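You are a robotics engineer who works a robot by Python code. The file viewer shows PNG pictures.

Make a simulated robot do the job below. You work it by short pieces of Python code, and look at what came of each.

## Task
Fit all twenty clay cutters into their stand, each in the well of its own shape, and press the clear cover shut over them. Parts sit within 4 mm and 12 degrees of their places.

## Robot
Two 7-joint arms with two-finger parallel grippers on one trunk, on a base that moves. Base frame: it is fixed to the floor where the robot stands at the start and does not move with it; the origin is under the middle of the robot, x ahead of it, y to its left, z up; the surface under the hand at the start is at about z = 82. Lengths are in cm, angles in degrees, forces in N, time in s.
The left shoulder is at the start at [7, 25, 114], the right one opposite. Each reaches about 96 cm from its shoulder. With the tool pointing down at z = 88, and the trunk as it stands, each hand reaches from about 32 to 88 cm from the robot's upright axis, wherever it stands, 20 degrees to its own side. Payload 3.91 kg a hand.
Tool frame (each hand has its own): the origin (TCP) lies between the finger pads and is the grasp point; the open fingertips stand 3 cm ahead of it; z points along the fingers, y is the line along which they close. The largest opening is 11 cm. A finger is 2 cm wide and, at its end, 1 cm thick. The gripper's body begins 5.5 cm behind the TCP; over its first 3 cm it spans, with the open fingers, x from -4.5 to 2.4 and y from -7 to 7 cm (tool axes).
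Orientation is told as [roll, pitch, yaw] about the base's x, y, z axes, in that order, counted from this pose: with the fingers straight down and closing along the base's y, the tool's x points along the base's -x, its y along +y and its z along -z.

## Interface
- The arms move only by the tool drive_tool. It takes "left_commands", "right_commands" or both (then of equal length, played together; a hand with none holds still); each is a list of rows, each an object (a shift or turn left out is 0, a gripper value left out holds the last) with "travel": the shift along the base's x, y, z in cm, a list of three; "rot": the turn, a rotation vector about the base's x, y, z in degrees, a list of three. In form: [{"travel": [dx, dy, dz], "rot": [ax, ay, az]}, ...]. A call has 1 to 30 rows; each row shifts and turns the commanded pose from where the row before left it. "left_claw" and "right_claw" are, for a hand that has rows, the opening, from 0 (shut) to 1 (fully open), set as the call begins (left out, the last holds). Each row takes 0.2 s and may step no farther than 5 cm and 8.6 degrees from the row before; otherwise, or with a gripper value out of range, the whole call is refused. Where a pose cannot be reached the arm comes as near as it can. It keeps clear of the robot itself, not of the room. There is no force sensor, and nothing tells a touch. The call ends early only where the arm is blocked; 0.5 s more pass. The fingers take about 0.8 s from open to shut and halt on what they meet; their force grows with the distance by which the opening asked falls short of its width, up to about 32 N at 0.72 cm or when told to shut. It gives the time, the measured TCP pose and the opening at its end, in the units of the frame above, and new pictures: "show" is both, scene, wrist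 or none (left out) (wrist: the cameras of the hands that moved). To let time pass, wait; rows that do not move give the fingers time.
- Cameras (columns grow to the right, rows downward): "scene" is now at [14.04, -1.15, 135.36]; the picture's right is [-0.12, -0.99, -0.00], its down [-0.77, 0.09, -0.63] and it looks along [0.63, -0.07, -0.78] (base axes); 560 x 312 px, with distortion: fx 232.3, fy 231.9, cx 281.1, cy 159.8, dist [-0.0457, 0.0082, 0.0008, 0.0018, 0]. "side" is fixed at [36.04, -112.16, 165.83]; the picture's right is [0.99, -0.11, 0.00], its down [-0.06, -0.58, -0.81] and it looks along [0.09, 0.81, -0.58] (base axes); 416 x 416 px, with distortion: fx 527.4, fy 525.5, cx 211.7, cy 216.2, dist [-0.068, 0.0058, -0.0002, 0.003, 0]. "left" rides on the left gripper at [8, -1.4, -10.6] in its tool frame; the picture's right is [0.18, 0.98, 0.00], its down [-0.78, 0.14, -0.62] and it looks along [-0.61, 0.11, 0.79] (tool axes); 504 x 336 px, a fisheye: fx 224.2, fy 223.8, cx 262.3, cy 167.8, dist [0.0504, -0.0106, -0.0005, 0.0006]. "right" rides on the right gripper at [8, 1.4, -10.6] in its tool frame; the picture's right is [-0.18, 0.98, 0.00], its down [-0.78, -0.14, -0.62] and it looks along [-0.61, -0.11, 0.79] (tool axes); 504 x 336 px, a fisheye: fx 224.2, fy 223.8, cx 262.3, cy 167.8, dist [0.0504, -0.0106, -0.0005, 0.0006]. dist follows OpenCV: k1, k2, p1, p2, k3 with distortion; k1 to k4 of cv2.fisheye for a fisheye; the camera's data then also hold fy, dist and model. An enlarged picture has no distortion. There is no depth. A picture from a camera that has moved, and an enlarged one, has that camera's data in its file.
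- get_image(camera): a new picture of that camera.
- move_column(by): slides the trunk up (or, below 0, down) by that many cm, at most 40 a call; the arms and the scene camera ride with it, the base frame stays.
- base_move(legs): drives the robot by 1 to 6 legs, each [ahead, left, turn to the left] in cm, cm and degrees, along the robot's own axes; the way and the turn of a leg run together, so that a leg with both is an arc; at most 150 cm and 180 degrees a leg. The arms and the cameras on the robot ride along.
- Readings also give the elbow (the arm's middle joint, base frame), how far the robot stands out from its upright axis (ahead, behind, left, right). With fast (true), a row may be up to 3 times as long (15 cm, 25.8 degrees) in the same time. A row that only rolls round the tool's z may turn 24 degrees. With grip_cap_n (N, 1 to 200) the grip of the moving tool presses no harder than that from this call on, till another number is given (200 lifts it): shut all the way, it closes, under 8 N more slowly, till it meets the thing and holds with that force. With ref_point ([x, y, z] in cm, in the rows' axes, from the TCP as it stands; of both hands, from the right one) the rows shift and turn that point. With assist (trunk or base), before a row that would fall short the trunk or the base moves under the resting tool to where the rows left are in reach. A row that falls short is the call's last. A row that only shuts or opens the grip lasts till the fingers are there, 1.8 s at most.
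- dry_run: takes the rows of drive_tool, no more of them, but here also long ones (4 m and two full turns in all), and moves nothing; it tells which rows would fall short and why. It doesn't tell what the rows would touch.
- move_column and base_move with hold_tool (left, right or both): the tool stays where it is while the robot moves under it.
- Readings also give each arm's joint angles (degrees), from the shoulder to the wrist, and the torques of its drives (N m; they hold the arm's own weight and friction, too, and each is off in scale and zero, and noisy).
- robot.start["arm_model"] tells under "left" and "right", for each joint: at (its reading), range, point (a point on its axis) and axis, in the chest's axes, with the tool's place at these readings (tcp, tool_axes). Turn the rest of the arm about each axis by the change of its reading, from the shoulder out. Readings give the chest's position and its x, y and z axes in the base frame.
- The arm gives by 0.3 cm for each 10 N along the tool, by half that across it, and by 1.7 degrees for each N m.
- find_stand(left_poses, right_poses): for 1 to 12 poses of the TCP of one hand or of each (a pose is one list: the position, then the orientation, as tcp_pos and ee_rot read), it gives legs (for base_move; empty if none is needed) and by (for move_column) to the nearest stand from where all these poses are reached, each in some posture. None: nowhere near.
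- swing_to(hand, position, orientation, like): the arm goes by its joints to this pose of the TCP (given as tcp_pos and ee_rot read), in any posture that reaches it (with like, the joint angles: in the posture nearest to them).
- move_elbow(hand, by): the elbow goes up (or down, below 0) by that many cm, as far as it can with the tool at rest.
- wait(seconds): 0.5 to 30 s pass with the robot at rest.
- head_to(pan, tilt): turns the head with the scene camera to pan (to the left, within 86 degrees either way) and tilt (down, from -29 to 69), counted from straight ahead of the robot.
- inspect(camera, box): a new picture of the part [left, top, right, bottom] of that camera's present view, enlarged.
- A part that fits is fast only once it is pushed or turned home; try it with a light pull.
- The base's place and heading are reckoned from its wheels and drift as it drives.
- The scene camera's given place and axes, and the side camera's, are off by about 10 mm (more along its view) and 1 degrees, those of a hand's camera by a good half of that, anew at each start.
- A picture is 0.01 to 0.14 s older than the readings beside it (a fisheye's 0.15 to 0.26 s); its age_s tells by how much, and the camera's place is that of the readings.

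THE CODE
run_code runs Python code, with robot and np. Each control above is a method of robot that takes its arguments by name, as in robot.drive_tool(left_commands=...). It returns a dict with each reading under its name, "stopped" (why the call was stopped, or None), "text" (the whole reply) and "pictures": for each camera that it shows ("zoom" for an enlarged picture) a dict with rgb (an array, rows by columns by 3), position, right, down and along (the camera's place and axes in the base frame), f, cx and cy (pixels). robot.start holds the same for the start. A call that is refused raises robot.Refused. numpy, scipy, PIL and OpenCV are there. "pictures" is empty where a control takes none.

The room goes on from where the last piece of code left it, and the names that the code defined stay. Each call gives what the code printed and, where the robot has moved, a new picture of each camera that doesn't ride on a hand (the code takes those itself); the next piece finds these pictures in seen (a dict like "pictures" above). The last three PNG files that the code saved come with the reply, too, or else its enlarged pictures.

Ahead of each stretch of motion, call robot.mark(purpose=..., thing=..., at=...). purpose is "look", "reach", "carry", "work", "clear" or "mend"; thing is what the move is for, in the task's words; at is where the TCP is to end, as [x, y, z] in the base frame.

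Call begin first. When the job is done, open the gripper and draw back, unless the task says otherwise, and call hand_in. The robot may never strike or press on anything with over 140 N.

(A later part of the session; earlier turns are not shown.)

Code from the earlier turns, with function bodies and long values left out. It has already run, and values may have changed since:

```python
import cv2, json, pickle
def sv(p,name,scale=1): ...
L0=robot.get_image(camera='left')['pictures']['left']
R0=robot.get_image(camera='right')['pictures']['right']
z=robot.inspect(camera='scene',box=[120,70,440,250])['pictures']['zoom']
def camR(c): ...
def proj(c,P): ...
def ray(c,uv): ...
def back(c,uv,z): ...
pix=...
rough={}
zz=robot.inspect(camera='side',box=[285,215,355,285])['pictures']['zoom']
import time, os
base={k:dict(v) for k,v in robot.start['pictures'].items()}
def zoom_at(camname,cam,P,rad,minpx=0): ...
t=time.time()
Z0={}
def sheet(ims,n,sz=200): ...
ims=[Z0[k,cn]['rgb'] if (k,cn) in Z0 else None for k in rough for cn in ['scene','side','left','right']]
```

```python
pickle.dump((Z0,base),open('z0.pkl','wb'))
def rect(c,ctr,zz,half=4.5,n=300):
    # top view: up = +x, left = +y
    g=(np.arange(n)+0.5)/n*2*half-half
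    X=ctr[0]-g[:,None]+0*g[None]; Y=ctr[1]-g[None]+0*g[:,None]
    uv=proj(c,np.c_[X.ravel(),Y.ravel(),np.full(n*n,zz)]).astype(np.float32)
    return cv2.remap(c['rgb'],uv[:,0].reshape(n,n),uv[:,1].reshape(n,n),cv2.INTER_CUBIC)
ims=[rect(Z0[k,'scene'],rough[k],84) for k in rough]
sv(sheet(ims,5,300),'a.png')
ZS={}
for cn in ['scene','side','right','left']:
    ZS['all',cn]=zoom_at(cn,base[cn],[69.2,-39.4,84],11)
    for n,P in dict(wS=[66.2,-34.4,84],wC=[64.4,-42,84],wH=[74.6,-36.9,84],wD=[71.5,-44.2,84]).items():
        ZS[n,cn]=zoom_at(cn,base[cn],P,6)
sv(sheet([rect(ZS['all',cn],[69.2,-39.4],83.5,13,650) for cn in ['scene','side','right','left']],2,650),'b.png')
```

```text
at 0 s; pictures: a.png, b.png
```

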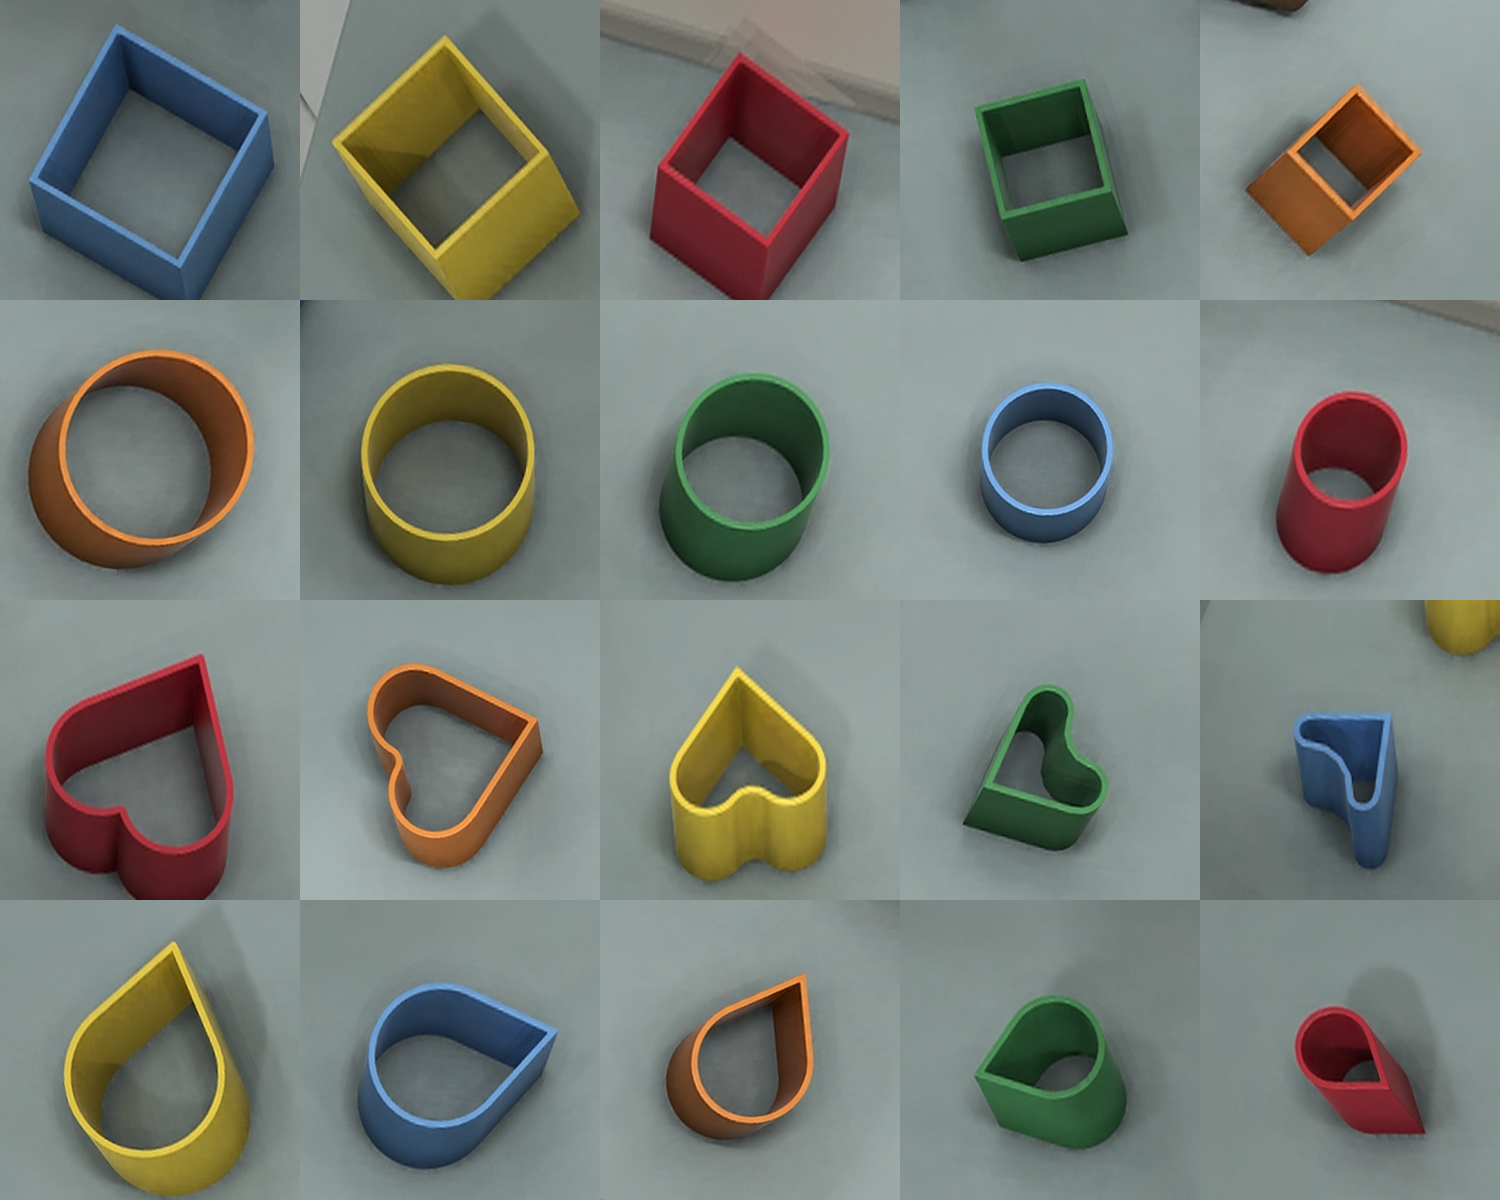

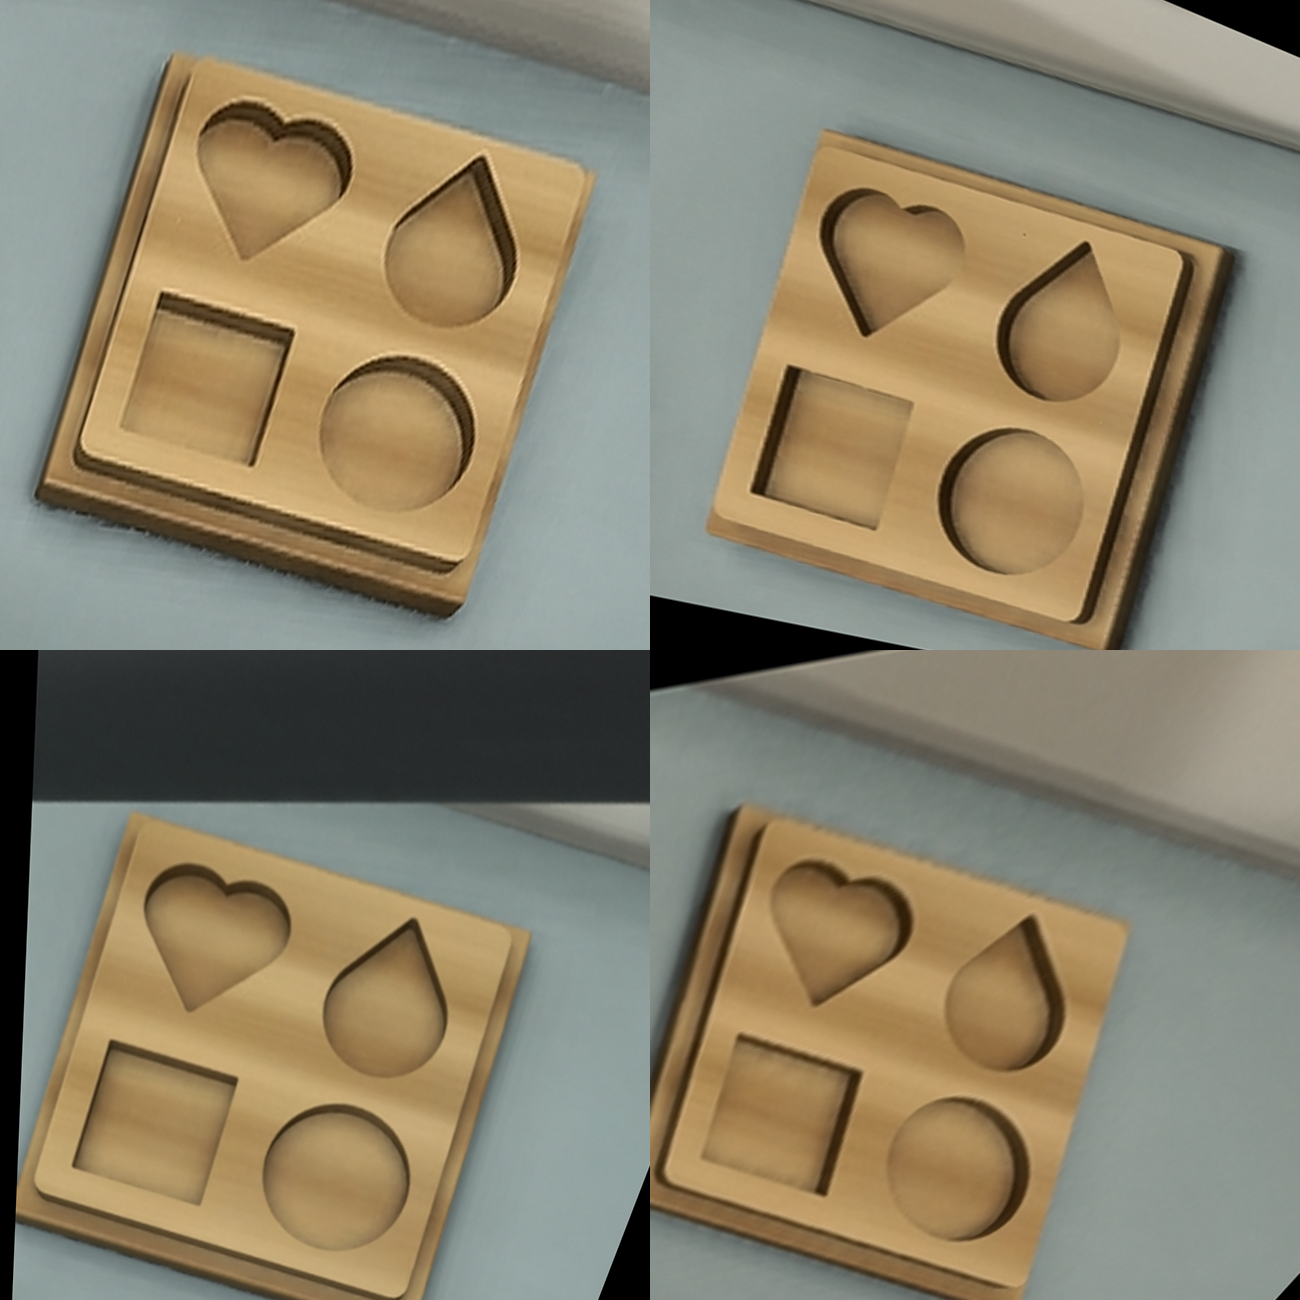

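```python
src=r'''
import numpy as np, cv2
from scipy.spatial.transform import Rotation as Rot
from scipy.ndimage import map_coordinates, gaussian_filter1d
def arc(c,r,a0,a1,n):
    a=a0+(a1-a0)*(np.arange(n)+0.5)/n
    N=np.c_[np.cos(a),np.sin(a)]
    return np.array(c)+r*N, N
def seg(p,q,n,m=0.0):
    p=np.array(p,float);q=np.array(q,float);t=m+(1-2*m)*(np.arange(n)+0.5)/n
    d=(q-p)/np.linalg.norm(q-p)
    return p+t[:,None]*(q-p), np.tile([d[1],-d[0]],(n,1))
def outline(sh,G,d,m=1,mg=0.04):
    """CCW outline, inward offset d from the largest cutter's outside"""
    if sh=='C': parts=[arc((0,0),G['Cr']-d,0,2*np.pi,64*m)]
    elif sh=='S':
        a=G['Sa']-d; c=[(a,-a),(a,a),(-a,a),(-a,-a)]
        parts=[seg(c[i],c[(i+1)%4],16*m,mg) for i in range(4)]
    elif sh=='D':
        r=G['Dr']-d; al=G['Dal']; T=(r/np.sin(al),0); b=np.pi/2-al
        parts=[seg(T,(r*np.cos(b),r*np.sin(b)),14*m,mg),arc((0,0),r,b,2*np.pi-b,36*m),seg((r*np.cos(b),-r*np.sin(b)),T,14*m,mg)]
    elif sh=='H':
        R=G['Hr']; r=R-d; c=G['Hc']; al=G['Hal']; x0=0.7
        b=np.pi/2+al; P=np.array([x0+r*np.cos(b),c+r*np.sin(b)]); T=(P[0]-P[1]/np.tan(al),0)
        g=np.arcsin(c/R); nx=x0+R*np.cos(g)
        pn,nn=arc((nx,0),max(d,1e-3),np.pi+g,np.pi-g,4*m)
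        parts=[arc((x0,c),r,-g,b,16*m),seg(P,T,14*m,mg),seg(T,(P[0],-P[1]),14*m,mg),arc((x0,-c),r,-b,g,16*m),(pn,-nn)]
    return np.vstack([p[0] for p in parts]),np.vstack([p[1] for p in parts])
def sdf(sh,G,p):
    """level sets = mitred inward offsets (negative inside)"""
    x=p[...,0]; y=np.abs(p[...,1])
    if sh=='C': return np.hypot(x,y)-G['Cr']
    if sh=='S': return np.maximum(np.abs(x),y)-G['Sa']
    if sh=='D':
        al=G['Dal']; ang=np.arctan2(y,x)
        return np.where(ang<np.pi/2-al,x*np.sin(al)+y*np.cos(al),np.hypot(x,y))-G['Dr']
    if sh=='H':
        R=G['Hr']; c=G['Hc']; al=G['Hal']; u=x-0.7; v=y-c; g=np.arcsin(c/R); nx=R*np.cos(g)
        ang=np.arctan2(v,u)
        line=-u*np.sin(al)+v*np.cos(al)-R
        lobe=np.hypot(u,v)-R
        notch=np.maximum(-np.hypot(u-nx,y),line)
        return np.where((ang>=-g)&(ang<=np.pi/2+al),lobe,np.where((ang<-g)&(u>nx),lobe,notch))
def Rz(t): c,s=np.cos(t),np.sin(t); return np.array([[c,-s,0],[s,c,0],[0,0,1.]])
def T4(R,p): T=np.eye(4); T[:3,:3]=R; T[:3,3]=p; return T
def T6(v): return T4(Rot.from_rotvec(v[3:6]).as_matrix(),v[:3])
def ap(T,P): return P@T[:3,:3].T+T[:3,3]
def inv(T): return T4(T[:3,:3].T,-T[:3,:3].T@T[:3,3])
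def camT(c):
    R=np.array([c['right'],c['down'],c['along']],float).T
    U,_,V=np.linalg.svd(R); return T4(U@V,c['position'])
def pj(c,Tc,P):
    q=(P-Tc[:3,3])@Tc[:3,:3]
    return np.c_[c['f']*q[:,0]/q[:,2]+c['cx'],c['f']*q[:,1]/q[:,2]+c['cy']]
def ring_curves(k,G):
    """points (local; z=0 at the foot), tangents, outward normals, kind"""
    sh=k[0]; d=int(k[1])*G['step']; out=[]
    for kind,(dd,zz,sg) in enumerate([(d,G['h'],1),(d+G['t'],G['h'],-1),(d,0,1),(d+G['t'],0,-1)]):
        P,N=outline(sh,G,dd); n=len(P)
        out.append((np.c_[P,np.full(n,zz)],np.c_[-N[:,1],N[:,0],np.zeros(n)],np.c_[sg*N,np.zeros(n)],np.full(n,kind)))
    return [np.concatenate([o[i] for o in out]) for i in range(4)]
def ring_blocks(k,G,To,P,C,mar=0.0):
    """is the way from world points P to camera C blocked by ring k at pose To"""
    Ti=inv(To); p=ap(Ti,P); c=ap(Ti,C[None])[0]; d=c-p
    t0=np.clip((0-p[:,2])/d[:,2],0,1); t1=np.clip((G['h']-0.004-p[:,2])/d[:,2],0,1)
    t=t0[:,None]+(t1-t0)[:,None]*np.linspace(0,1,24)[None]
    q=p[:,None]+t[...,None]*d[:,None]
    s=-sdf(k[0],G,q)-int(k[1])*G['step']
    return ((s>-mar)&(s<G['t']+mar)).any(1)&(t1>t0)
def prep(c):
    if 'g' not in c:
        s=max(0.7,c['f']/{'scene':232.3,'side':527.4}.get(c['cam'],224.2)/6*0.6)
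        c['g']=cv2.GaussianBlur(c['rgb'].astype(np.float32),(0,0),s); c['bl']=s
    return c['g']
def find_edges(c,uv,n,rng,thr=2.0,al=None):
    """colour edge along n near uv; gives offset, strength"""
    g=prep(c); H,W=g.shape[:2]
    st=max(0.5,rng/16); s=np.arange(-rng-2*st,rng+2*st+1e-6,st)
    t=np.c_[-n[:,1],n[:,0]]; prof=0
    for a in (-1.5,0,1.5):
        q=(uv[:,None]+s[None,:,None]*n[:,None]+a*c['bl']*t[:,None]).astype(np.float32)
        prof=prof+cv2.remap(g,q[...,0],q[...,1],cv2.INTER_CUBIC,borderMode=cv2.BORDER_REPLICATE)/3
    gr=np.linalg.norm(prof[:,2:]-prof[:,:-2],axis=2)/(2*st); s1=s[1:-1]
    pk=np.zeros_like(gr,bool); pk[:,1:-1]=(gr[:,1:-1]>=gr[:,:-2])&(gr[:,1:-1]>gr[:,2:])
    sc=np.where(pk,np.sqrt(gr)*np.exp(-0.5*(s1/(0.6*rng))**2),0)
    i=np.clip(sc.argmax(1),1,len(s1)-2); r=np.arange(len(uv))
    a,b,d=gr[r,i-1],gr[r,i],gr[r,i+1]
    off=s1[i]+st*np.clip(0.5*(a-d)/np.minimum(a-2*b+d,-1e-6),-1,1)
    ok=(sc[r,i]>0)&(b*c['bl']>thr)&(uv[:,0]>4)&(uv[:,1]>4)&(uv[:,0]<W-5)&(uv[:,1]<H-5)
    return off,b,ok
def rectT(c,Tc,To,half=4.5,n=300):
    g=(np.arange(n)+0.5)/n*2*half-half
    X=-g[:,None]+0*g[None]; Y=-g[None]+0*g[:,None]
    uv=pj(c,Tc,ap(To,np.c_[X.ravel(),Y.ravel(),np.zeros(n*n)])).astype(np.float32)
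    return cv2.remap(c['rgb'],uv[:,0].reshape(n,n),uv[:,1].reshape(n,n),cv2.INTER_CUBIC)
def dots(c,uvs,scale=2,cols=((255,255,255),(255,0,255),(0,255,255),(0,0,0))):
    im=cv2.resize(c['rgb'],None,fx=scale,fy=scale,interpolation=cv2.INTER_CUBIC).copy()
    for j,uv in enumerate(uvs):
        for u,v in (np.clip(uv,-1e3,1e4)+0.5)*scale-0.5: cv2.circle(im,(int(u*16),int(v*16)),16,cols[j%len(cols)],-1,cv2.LINE_AA,4)
    return im
'''
open('vis.py','w').write(src); exec(src)
G=dict(Cr=2.85,Sa=2.55,Dr=2.33,Dal=np.radians(35),Hr=1.62,Hc=1.27,Hal=np.radians(40.5),step=0.305,t=0.18,h=1.7)
col=dict(S0='b',S1='y',S2='r',S3='g',S4='o',C0='o',C1='y',C2='g',C3='b',C4='r',H0='r',H1='o',H2='y',H3='g',H4='b',D0='y',D1='b',D2='o',D3='g',D4='r')
th0=dict(S0=-30.6,S1=40.6,S2=-36.5,S3=14.4,S4=42.8,H0=152.4,H1=105.7,H2=-174,H3=-63,H4=127,D0=-12.5,D1=-78.4,D2=-30.8,D3=110,D4=-128)
def cmask(im,c):
    hsv=cv2.cvtColor(im,cv2.COLOR_RGB2HSV); h=hsv[...,0].astype(int); s=hsv[...,1]
    m={'r':(h>165)|(h<5),'o':(h>=5)&(h<19),'y':(h>=19)&(h<36),'g':(h>=45)&(h<85),'b':(h>=96)&(h<125)}[c]
    return m&(s>75)&(hsv[...,2]>25)
bad={('S1','side'),('S2','right'),('S3','side'),('C2','right'),('C4','left'),('C4','right'),('H0','right'),('H2','right'),('D0','side'),('D4','side')}
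obs={}; ims=[]
for (k,cn),c in Z0.items():
    if (k,cn) in bad: continue
    half=7;n=280; ztop=83.7
    m=cmask(rect(c,rough[k],ztop,half,n),col[k]).astype(np.float32)
    g=(np.arange(n)+0.5)/n*2*half-half
    P=np.c_[(rough[k][0]-g[:,None]+0*g[None]).ravel(),(rough[k][1]-g[None]+0*g[:,None]).ravel(),np.full(n*n,ztop)]
    C=np.array(c['position']); P2=C+(P-C)*(C[2]-ztop+G['h']+.01)/(C[2]-ztop)
    To=T4(Rz(np.radians(th0.get(k,0))),[rough[k][0],rough[k][1],ztop-G['h']])
    t=ring_blocks(k,G,To,P2,C).reshape(n,n).astype(np.float32)
    t=t[60:-60,60:-60]; r=cv2.matchTemplate(m,t,cv2.TM_SQDIFF); j=np.unravel_index(r.argmin(),r.shape)
    p=rough[k]-np.r_[(j[0]-60)*2*half/n,(j[1]-60)*2*half/n,0]; p[2]=ztop
    obs[k,cn]=(p,pj(c,camT(c),p[None])[0]); print(k,cn,p.round(2),round(r.min()/t.sum(),2))
```

```text
S0 scene [68.06  8.83 83.7 ] 0.16
S0 side [65.81  7.13 83.7 ] 0.07
S0 left [65.46  9.78 83.7 ] 0.13
S0 right [65.01  9.28 83.7 ] 0.09
S1 scene [76.95 33.98 83.7 ] 0.13
S1 left [74.5  34.48 83.7 ] 0.09
S1 right [73.9  33.78 83.7 ] 0.06
S2 scene [ 87.88 -13.14  83.7 ] 0.15
S2 side [ 84.18 -13.44  83.7 ] 0.14
S2 left [ 86.43 -13.34  83.7 ] 0.71
S3 scene [60.17 16.7  83.7 ] 0.18
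S3 left [58.22 17.55 83.7 ] 0.24
S3 right [57.72 17.05 83.7 ] 0.07
S4 scene [ 53.12 -46.04  83.7 ] 0.22
S4 side [ 51.17 -44.74  83.7 ] 0.07
S4 left [ 50.67 -42.54  83.7 ] 0.12
S4 right [ 50.07 -43.64  83.7 ] 0.23
C0 scene [ 42.24 -35.89  83.7 ] 0.15
C0 side [ 40.89 -35.34  83.7 ] 0.09
C0 right [ 39.74 -34.04  83.7 ] 0.28
C1 scene [62.49  0.9  83.7 ] 0.12
C1 side [60.54 -0.4  83.7 ] 0.07
C1 left [60.14  2.1  83.7 ] 0.16
C1 right [59.64  1.6  83.7 ] 0.08
C2 scene [ 69.69 -20.35  83.7 ] 0.13
C2 side [ 67.14 -20.4   83.7 ] 0.12
C2 left [ 66.54 -18.25  83.7 ] 0.29
C3 scene [45.01 -5.43 83.7 ] 0.13
C3 side [43.86 -6.38 83.7 ] 0.09
C3 right [42.81 -4.43 83.7 ] 0.06
C4 scene [ 82.5  -21.53  83.7 ] 0.09
C4 side [ 79.15 -21.38  83.7 ] 0.09
H0 scene [74.4  -5.75 83.7 ] 0.17
H0 side [71.55 -6.55 83.7 ] 0.07
H0 left [71.15 -4.3  83.7 ] 0.17
H1 scene [48.15  6.38 83.7 ] 0.18
H1 side [47.    4.83 83.7 ] 0.07
H1 right [45.95  7.13 83.7 ] 0.07
H2 scene [83.26  1.86 83.7 ] 0.13
H2 side [80.01  0.61 83.7 ] 0.06
H2 left [79.61  2.96 83.7 ] 0.12
H3 scene [ 53.69 -24.99  83.7 ] 0.16
H3 side [ 51.89 -24.94  83.7 ] 0.11
H3 right [ 50.99 -23.44  83.7 ] 0.34
H4 scene [76.35  6.14 83.7 ] 0.13
H4 side [73.75  4.69 83.7 ] 0.09
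H4 left [73.35  7.14 83.7 ] 0.15
H4 right [72.95  6.64 83.7 ] 0.1
D0 scene [56.07 26.24 83.7 ] 0.16
D0 left [54.37 27.09 83.7 ] 0.11
D1 scene [ 58.91 -14.73  83.7 ] 0.21
D1 side [ 56.91 -15.28  83.7 ] 0.08
D1 left [ 56.41 -12.98  83.7 ] 0.22
D1 right [ 55.96 -13.58  83.7 ] 0.12
D2 scene [ 33.77 -29.05  83.7 ] 0.29
D2 side [ 32.82 -28.95  83.7 ] 0.06
D3 scene [67.93 21.98 83.7 ] 0.12
D3 side [65.88 19.58 83.7 ] 0.06
D3 left [65.68 22.63 83.7 ] 0.13
D3 right [65.18 22.08 83.7 ] 0.05
D4 scene [62.16 36.7  83.7 ] 0.15
D4 left [60.36 37.5  83.7 ] 0.14
at 0 s; pictures: none, as the robot has not moved
```

```python
src2=r'''
def solve(X,blocks,free,it=6,verbose=False,cov=False):
    """blocks: (names, fn(X)->residual in sigmas, robust, weight)"""
    idx={};n=0
    for k in free: idx[k]=np.arange(n,n+len(X[k])); n+=len(X[k])
    for _ in range(it):
        H=np.eye(n)*1e-6; b=np.zeros(n); cost=0
        for names,fn,rob,wt in blocks:
            nm=[k for k in names if k in idx]
            if not nm: continue
            r=fn(X)
            if len(r)==0: continue
            J=[]
            for k in nm:
                for i in range(len(X[k])):
                    o=X[k][i]; X[k][i]=o+1e-5; J.append((fn(X)-r)/1e-5); X[k][i]=o
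            J=np.array(J).T; w=wt*(1/(1+(r/rob)**2) if rob else np.ones(len(r)))
            I=np.concatenate([idx[k] for k in nm])
            H[np.ix_(I,I)]+=J.T@(J*w[:,None]); b[I]+=J.T@(w*r); cost+=(w*r*r).sum()
        d=-np.linalg.solve(H,b)
        for k in free: X[k]+=d[idx[k]]
        if verbose: print(round(cost,1),np.abs(d).max().round(4))
        if np.abs(d).max()<2e-4: break
    if cov:
        s=np.sqrt(np.diag(np.linalg.inv(H))); return {k:s[idx[k]] for k in free}
def prior(k,mu,sig):
    mu=np.array(mu,float).copy(); sig=np.array(sig,float)
    return ([k],lambda X:(X[k]-mu)/sig,0,1.0)
def getG(X):
    g=X['g']; return dict(step=g[0],t=g[1],h=g[2],Cr=X['gC'][0],Sa=X['gS'][0],Dr=X['gD'][0],Dal=X['gD'][1],Hr=X['gH'][0],Hc=X['gH'][1],Hal=X['gH'][2])
def camX(X,c):
    T=(c['T0'] if 'T0' in c else c.setdefault('T0',camT(c)))@T6(X['cam_'+c['cam']])
    if 'view' in c:
        v=X[c['view']]; R=Rot.from_rotvec(v[3:]).as_matrix(); o=c['tcp']
        T=T4(R,o-R@o+v[:3])@T
    return T
def camnames(c): return ['cam_'+c['cam']]+([c['view']] if 'view' in c else [])
def objT(X,k):
    v=X[k]
    if len(v)==3: return T4(Rz(v[2]),[v[0],v[1],X['zt'][0]])
    return T4(Rot.from_rotvec([v[4],v[5],0]).as_matrix()@Rz(v[2]),[v[0],v[1],v[3]])
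def edge_block(X,c,names,ptsfn,P,Tg,sel,rng_cm,thr=1.5,wt=None):
    """ptsfn(X)->world points; P,Tg their present values and tangents; sel the visible ones"""
    Tc=camX(X,c); I=np.where(sel)[0]
    if len(I)<4: return None
    P=P[I]; q=(P-Tc[:3,3])@Tc[:3,:3]
    if q[:,2].min()<1: return None
    uv=pj(c,Tc,P); t=pj(c,Tc,P+0.01*Tg[I])-uv; t/=np.linalg.norm(t,axis=1)[:,None]; n=np.c_[t[:,1],-t[:,0]]
    ppc=c['f']/np.median(q[:,2]); prep(c)
    off,st,ok=find_edges(c,uv,n,max(rng_cm*ppc,1.5*c['bl'],2),thr)
    I=I[ok]; m=(uv+off[:,None]*n)[ok]; n=n[ok]; sig=c['bl']*0.6*np.sqrt(1+(6/(st[ok]*c['bl']))**2)
    if len(I)<4: return None
    def fn(X): return ((pj(c,camX(X,c),ptsfn(X)[I])-m)*n).sum(1)/sig
    fn.m=m; fn.uv=uv; fn.c=c; fn.sig=sig; fn.ppc=ppc; fn.I=I
    return (names+camnames(c),fn,1.5,wt or min(1,30/len(I)))
def ring_block(X,c,k,rng,others=(),extra=None,key=None,Tfn=None,names=None,kinds=(0,1,2,3)):
    key=key or k; Tfn=Tfn or (lambda X:objT(X,key))
    G=getG(X); To=Tfn(X); P,Tg,N,kind=ring_curves(k,G); P=ap(To,P); Tg=Tg@To[:3,:3].T; N=N@To[:3,:3].T
    C=camX(X,c)[:3,3]; v=C-P; v/=np.linalg.norm(v,axis=1)[:,None]; fc=(N*v).sum(1)
    sel=(kind<2)|(fc>0.12)
    sel&=~((kind<2)&(fc>0)&(fc<0.06))&np.isin(kind,kinds)
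    sel&=~(ring_blocks(k,G,To,P+0.07*N,C,0.04)&(kind>=2))
    for k2,T2 in others: sel&=~ring_blocks(k2,G,T2,P,C,0.05)
    if extra is not None: sel&=~extra(P,C)
    def pts(X): return ap(Tfn(X),ring_curves(k,getG(X))[0])
    b=edge_block(X,c,(names or [key,'zt'])+['g','g'+k[0]],pts,P,Tg,sel,rng)
    if b: b[1].kind=kind[b[1].I]; b[1].k=k
    return b
def rms(X,b): 
    r=b[1](X)*b[1].sig/b[1].ppc; return float(np.median(np.abs(r))*1.48)
'''
open('vis2.py','w').write(src2); exec(src2)
X={'g':np.array([0.305,0.18,1.7]),'gC':np.array([2.85]),'gS':np.array([2.55]),'gD':np.array([2.33,np.radians(35)]),'gH':np.array([1.62,1.27,np.radians(40.5)]),'zt':np.array([82.0])}
for cn in base: X['cam_'+cn]=np.zeros(6)
for k in rough: X[k]=np.array([*obs[k,'scene'][0][:2],np.radians(th0.get(k,0))])
r1=np.radians(1)
pri=[prior('cam_scene',np.zeros(6),[.8,.8,1.3,r1*.8,r1*.8,r1*.8]),prior('cam_side',np.zeros(6),[.8,.8,1.3,r1*.8,r1*.8,r1*.8])]+[prior('cam_'+h,np.zeros(6),[.4,.4,.6,r1*.5,r1*.5,r1*.5]) for h in('left','right')]+[prior('zt',[82],[0.6])]
bad.add(('S2','left'))
bl=[]
for (k,cn),(p,uv) in obs.items():
    if (k,cn) in bad: continue
    c=Z0[k,cn]
    def fn(X,k=k,c=c,uv=uv):
        P=np.array([[X[k][0],X[k][1],X['zt'][0]+1.7]]); Tc=camX(X,c)
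        return (pj(c,Tc,P)[0]-uv)/(c['f']/np.linalg.norm(P-Tc[:3,3]))/0.06
    bl.append(([k,'zt','cam_'+cn],fn,2,1))
cams=['cam_'+c for c in base]
solve(X,bl+pri,cams+list(rough)+['zt'],it=25)
print(X['zt'],[np.r_[X[c][:3],np.degrees(X[c][3:])].round(2) for c in cams]); print(np.round([np.linalg.norm(b[1](X))*0.06 for b in bl],2))
cp=[prior(k,X[k],[5,5,0.3]) for k in rough]
t=time.time()
for rng in (0.16,0.12,0.09,0.07,0.06):
    bl=[ring_block(X,c,k,rng) for (k,cn),c in Z0.items() if (k,cn) not in bad]; bl=[b for b in bl if b]
    sd=solve(X,bl+pri+cp,cams+list(rough)+['zt','g','gC','gS','gD','gH'],it=3,cov=True)
    print(rng,getG(X),X['zt'],np.median([rms(X,b) for b in bl]),time.time()-t)
print([np.r_[X[c][:3],np.degrees(X[c][3:])].round(2) for c in cams])
print([(b[1].k,b[1].c['cam'],round(rms(X,b),3)) for b in bl])
sv(sheet([dots(b[1].c,[b[1].uv],1) for b in bl if b[1].c['cam']=='side'],4,416),'a.png')
```

```text
[82.05209815] [array([-0.26,  0.42,  0.26, -1.21, -0.42,  0.5 ]), array([ 0.09,  0.22,  0.22, -0.18,  0.09, -0.01]), array([-0.06, -0.06, -0.32, -0.14, -0.41, -0.35]), array([-0.23,  0.34,  0.05,  0.65, -0.24,  0.27])]
[0.05 0.01 0.02 0.01 0.05 0.02 0.03 0.01 0.01 0.06 0.02 0.02 0.01 0.01
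 0.02 0.03 0.03 0.01 0.03 0.01 0.02 0.02 0.02 0.02 0.04 0.02 0.03 0.03
 0.01 0.04 0.03 0.07 0.05 0.01 0.03 0.05 0.02 0.04 0.01 0.02 0.03 0.05
 0.08 0.04 0.04 0.02 0.02 0.04 0.02 0.07 0.04 0.04 0.02 0.02 0.02 0.07
 0.05 0.01 0.03 0.03 0.02]
0.16 {'step': np.float64(0.3031410758323447), 't': np.float64(0.16858902534422615), 'h': np.float64(1.608164365929), 'Cr': np.float64(2.8356302099424124), 'Sa': np.float64(2.5746165178978355), 'Dr': np.float64(2.366112411403667), 'Dal': np.float64(0.625531414468544), 'Hr': np.float64(1.6377416378115157), 'Hc': np.float64(1.2467098533576197), 'Hal': np.float64(0.7077957266324493)} [82.0294297] 0.026200097291507046 3.7913081645965576
0.12 {'step': np.float64(0.29957528501931197), 't': np.float64(0.18244143288817483), 'h': np.float64(1.5655841839939268), 'Cr': np.float64(2.834447428923603), 'Sa': np.float64(2.5851960489945003), 'Dr': np.float64(2.3861020839190483), 'Dal': np.float64(0.6313539103447435), 'Hr': np.float64(1.6827805670217981), 'Hc': np.float64(1.206425333033315), 'Hal': np.float64(0.717239023328991)} [82.05516242] 0.010025041441030029 6.394293785095215
0.09 {'step': np.float64(0.29902808996648655), 't': np.float64(0.18426454889946906), 'h': np.float64(1.5616693311962344), 'Cr': np.float64(2.838351081354317), 'Sa': np.float64(2.5834009633245425), 'Dr': np.float64(2.385556734415672), 'Dal': np.float64(0.6310975652467695), 'Hr': np.float64(1.698039361395105), 'Hc': np.float64(1.1878883802774194), 'Hal': np.float64(0.7210704990157992)} [82.06114882] 0.008315957946412196 8.710211515426636
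0.07 {'step': np.float64(0.29890844411314893), 't': np.float64(0.1847331319379859), 'h': np.float64(1.5613209296515698), 'Cr': np.float64(2.8433271110192635), 'Sa': np.float64(2.5824661119484715), 'Dr': np.float64(2.3847888103355848), 'Dal': np.float64(0.6310692951609519), 'Hr': np.float64(1.698544479155488), 'Hc': np.float64(1.1864301410958822), 'Hal': np.float64(0.7212400902411987)} [82.06258911] 0.008057074185877325 11.66011643409729
0.06 {'step': np.float64(0.2989159820821287), 't': np.float64(0.18462555438999742), 'h': np.float64(1.5613599825005966), 'Cr': np.float64(2.847111034787031), 'Sa': np.float64(2.5824708120159077), 'Dr': np.float64(2.384782553083371), 'Dal': np.float64(0.6310491922124655), 'Hr': np.float64(1.6984740241105016), 'Hc': np.float64(1.1862021916543122), 'Hal': np.float64(0.7210726819607138)} [82.06230976] 0.008095825408568066 14.473330974578857
[array([-0.33,  0.59,  0.38, -1.07, -0.3 ,  0.49]), array([ 0.07,  0.26,  0.21, -0.16, -0.  , -0.04]), array([-0.03, -0.09, -0.3 , -0.2 , -0.59, -0.49]), array([-0.17,  0.28, -0.18,  0.6 , -0.27,  0.32])]
[('S0', 'scene', 0.005), ('S0', 'side', 0.008), ('S0', 'left', 0.008), ('S0', 'right', 0.011), ('S1', 'scene', 0.012), ('S1', 'left', 0.01), ('S1', 'right', 0.013), ('S2', 'scene', 0.007), ('S2', 'side', 0.009), ('S3', 'scene', 0.006), ('S3', 'left', 0.01), ('S3', 'right', 0.007), ('S4', 'scene', 0.005), ('S4', 'side', 0.006), ('S4', 'left', 0.012), ('S4', 'right', 0.005), ('C0', 'scene', 0.006), ('C0', 'side', 0.008), ('C0', 'right', 0.008), ('C1', 'scene', 0.014), ('C1', 'side', 0.011), ('C1', 'left', 0.005), ('C1', 'right', 0.011), ('C2', 'scene', 0.007), ('C2', 'side', 0.006), ('C2', 'left', 0.006), ('C3', 'scene', 0.009), ('C3', 'side', 0.007), ('C3', 'right', 0.007), ('C4', 'scene', 0.008), ('C4', 'side',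 0.006), ('H0', 'scene', 0.015), ('H0', 'side', 0.012), ('H0', 'left', 0.012), ('H1', 'scene', 0.008), ('H1', 'side', 0.011), ('H1', 'right', 0.009), ('H2', 'scene', 0.011), ('H2', 'side', 0.007), ('H2', 'left', 0.007), ('H3', 'scene', 0.01), ('H3', 'side', 0.008), ('H3', 'right', 0.009), ('H4', 'scene', 0.017), ('H4', 'side', 0.01), ('H4', 'left', 0.01), ('H4', 'right', 0.009), ('D0', 'scene', 0.016), ('D0', 'left', 0.016), ('D1', 'scene', 0.006), ('D1', 'side', 0.005), ('D1', 'left', 0.009), ('D1', 'right', 0.005), ('D2', 'scene', 0.005), ('D2', 'side', 0.005), ('D3', 'scene', 0.01), ('D3', 'side', 0.008), ('D3', 'left', 0.005), ('D3', 'right', 0.01), ('D4', 'scene', 0.009), ('D4', 'left', 0.007)]
at 0 s; pictures: a.png
```

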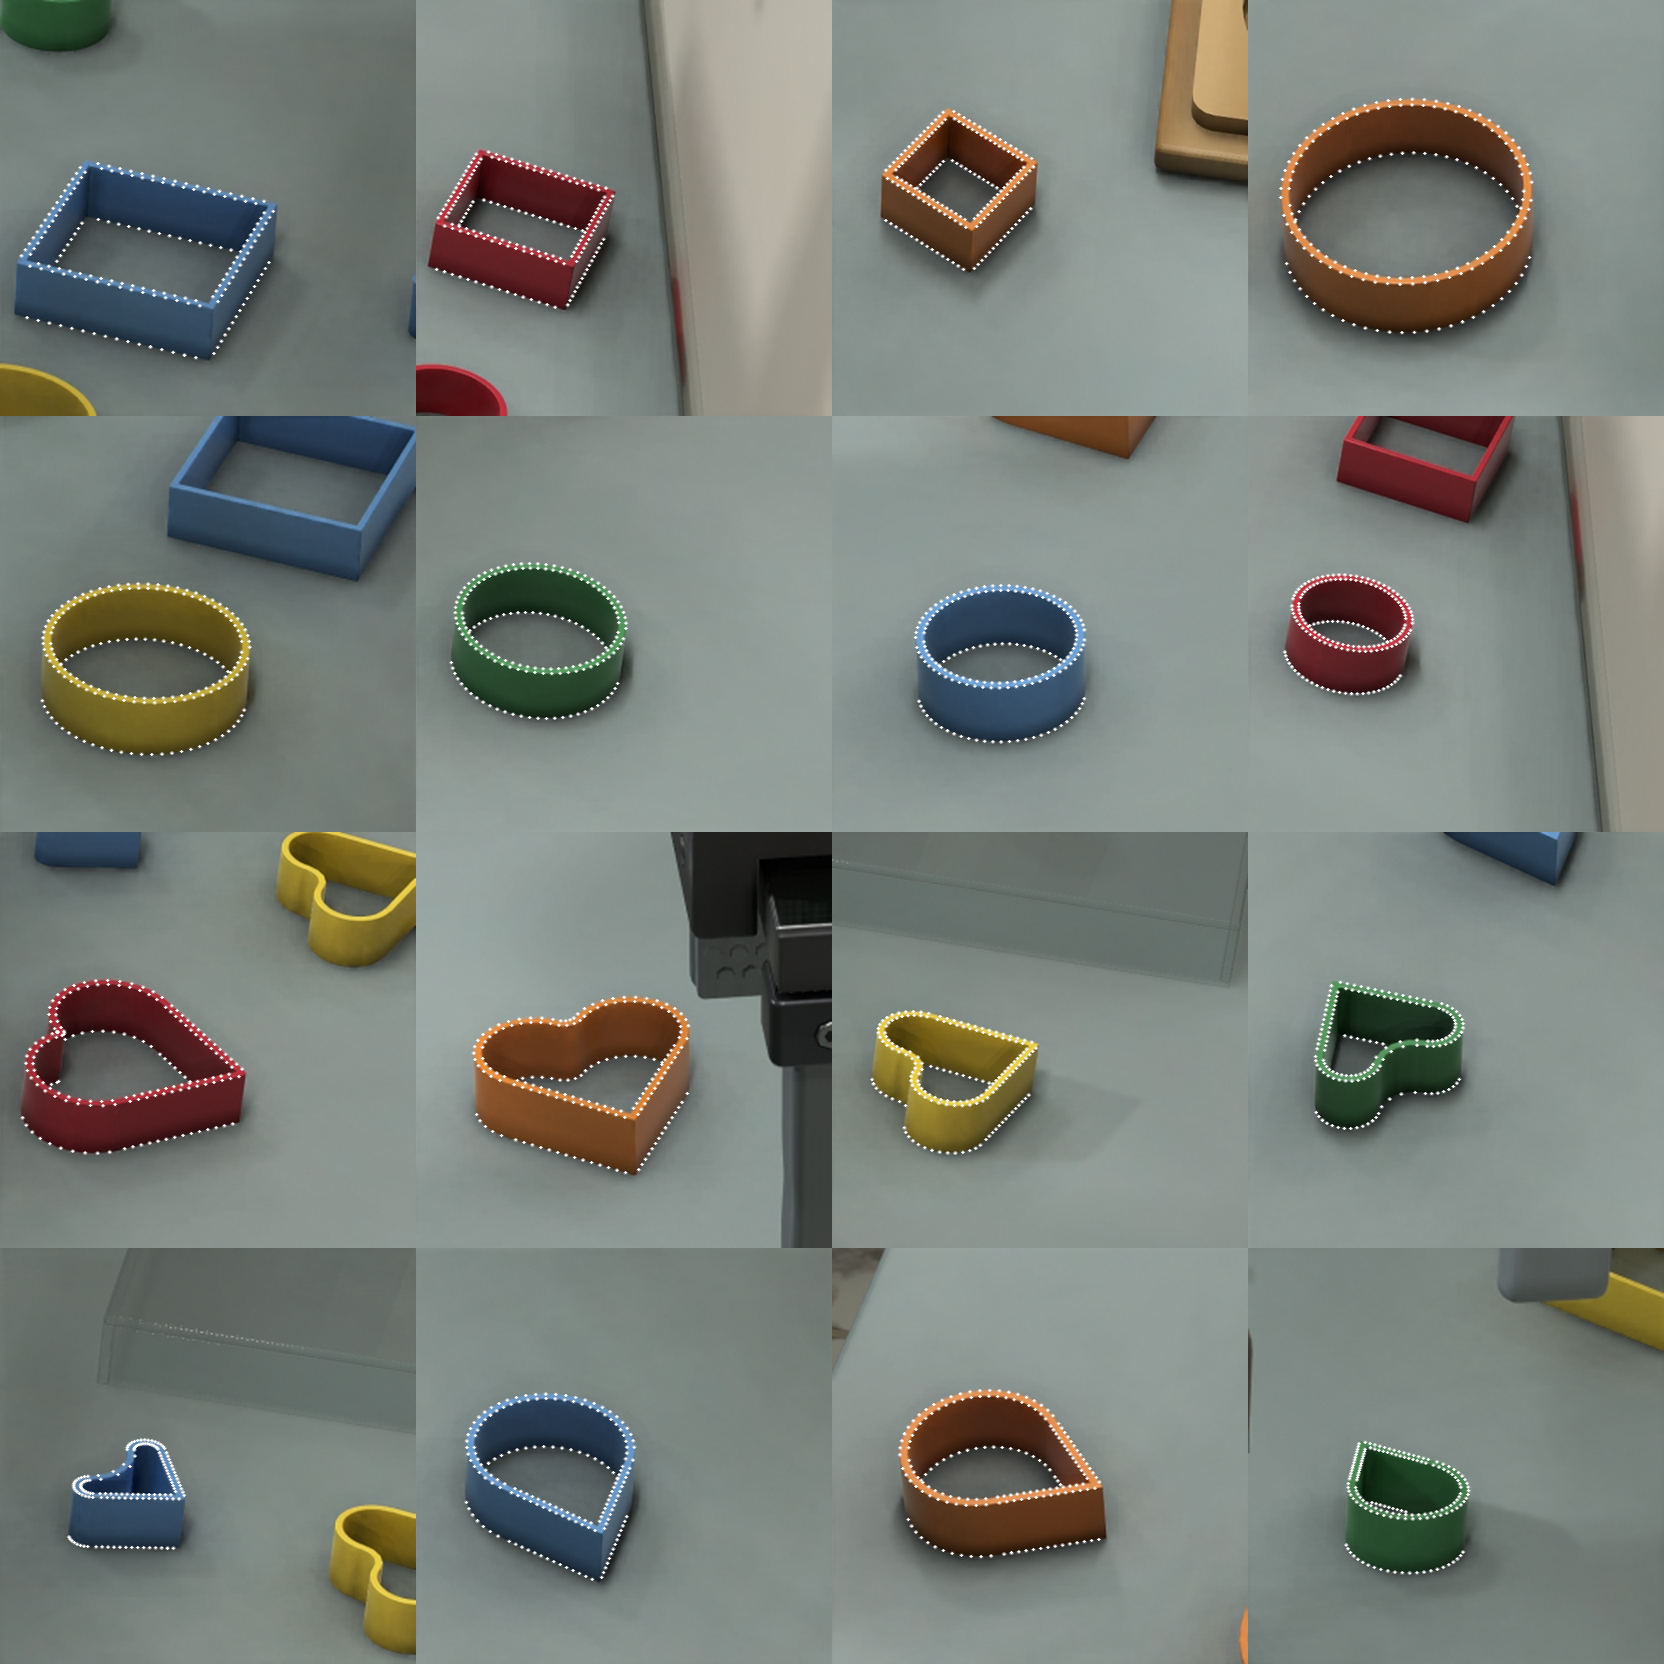

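```python
for rng in (0.06,0.06,0.06):
    bl=[ring_block(X,c,k,rng) for (k,cn),c in Z0.items() if (k,cn) not in bad]; bl=[b for b in bl if b]
    sd=solve(X,bl+pri+cp,cams+list(rough)+['zt','g','gC','gS','gD','gH'],it=6,cov=True)
    print({k:round(float(v),4) for k,v in getG(X).items()},X['zt'])
for k in rough: print(k,X[k][:2].round(2),np.degrees(X[k][2]).round(1))
To=T4(Rz(np.radians(-16.1)),[66.5,-37.3,83.5])
ims=[rectT(ZS['all',cn],camX(X,ZS['all',cn]),To,10,700) for cn in ['scene','side','right','left']]
sv(sheet(ims,2,700),'a.png')
ZL={cn:zoom_at(cn,base[cn],[85,17.4,84.5],12) for cn in base}
To=T4(Rz(np.radians(-16.1)),[83,17.5,82.06])
sv(sheet([ZL[cn]['rgb'] if ZL[cn] else None for cn in base],2,800),'b.png')
```

```text
{'step': 0.2989, 't': 0.1847, 'h': 1.5613, 'Cr': 2.8518, 'Sa': 2.5826, 'Dr': 2.3848, 'Dal': 0.631, 'Hr': 1.6986, 'Hc': 1.1862, 'Hal': 0.7211} [82.06223985]
{'step': 0.2989, 't': 0.1848, 'h': 1.5613, 'Cr': 2.8499, 'Sa': 2.5827, 'Dr': 2.3849, 'Dal': 0.631, 'Hr': 1.6986, 'Hc': 1.1862, 'Hal': 0.7211} [82.06202522]
{'step': 0.2989, 't': 0.1847, 'h': 1.5614, 'Cr': 2.8533, 'Sa': 2.5826, 'Dr': 2.3849, 'Dal': 0.6311, 'Hr': 1.6986, 'Hc': 1.1862, 'Hal': 0.7211} [82.06221401]
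S0 [65.41  9.33] -30.3
S1 [74.31 33.84] 41.4
S2 [ 83.74 -11.97] -36.5
S3 [58.11 17.06] 13.5
S4 [ 50.51 -43.63] 44.2
C0 [ 40.16 -34.02] -5.9
C1 [60.05  1.61] -4.1
C2 [ 66.62 -18.94] 3.3
C3 [43.2  -4.46] -4.0
C4 [ 78.7  -19.99] 4.4
H0 [71.24 -4.82] 151.6
H1 [46.36  7.  ] 104.8
H2 [79.76  2.5 ] -174.2
H3 [ 51.32 -23.38] -65.6
H4 [73.42  6.65] 130.0
D0 [54.3  26.48] -13.6
D1 [ 56.36 -13.58] -79.1
D2 [ 32.04 -27.49] -30.5
D3 [65.54 22.15] 107.9
D4 [60.2 36.7] -126.9
at 0 s; pictures: a.png, b.png
```

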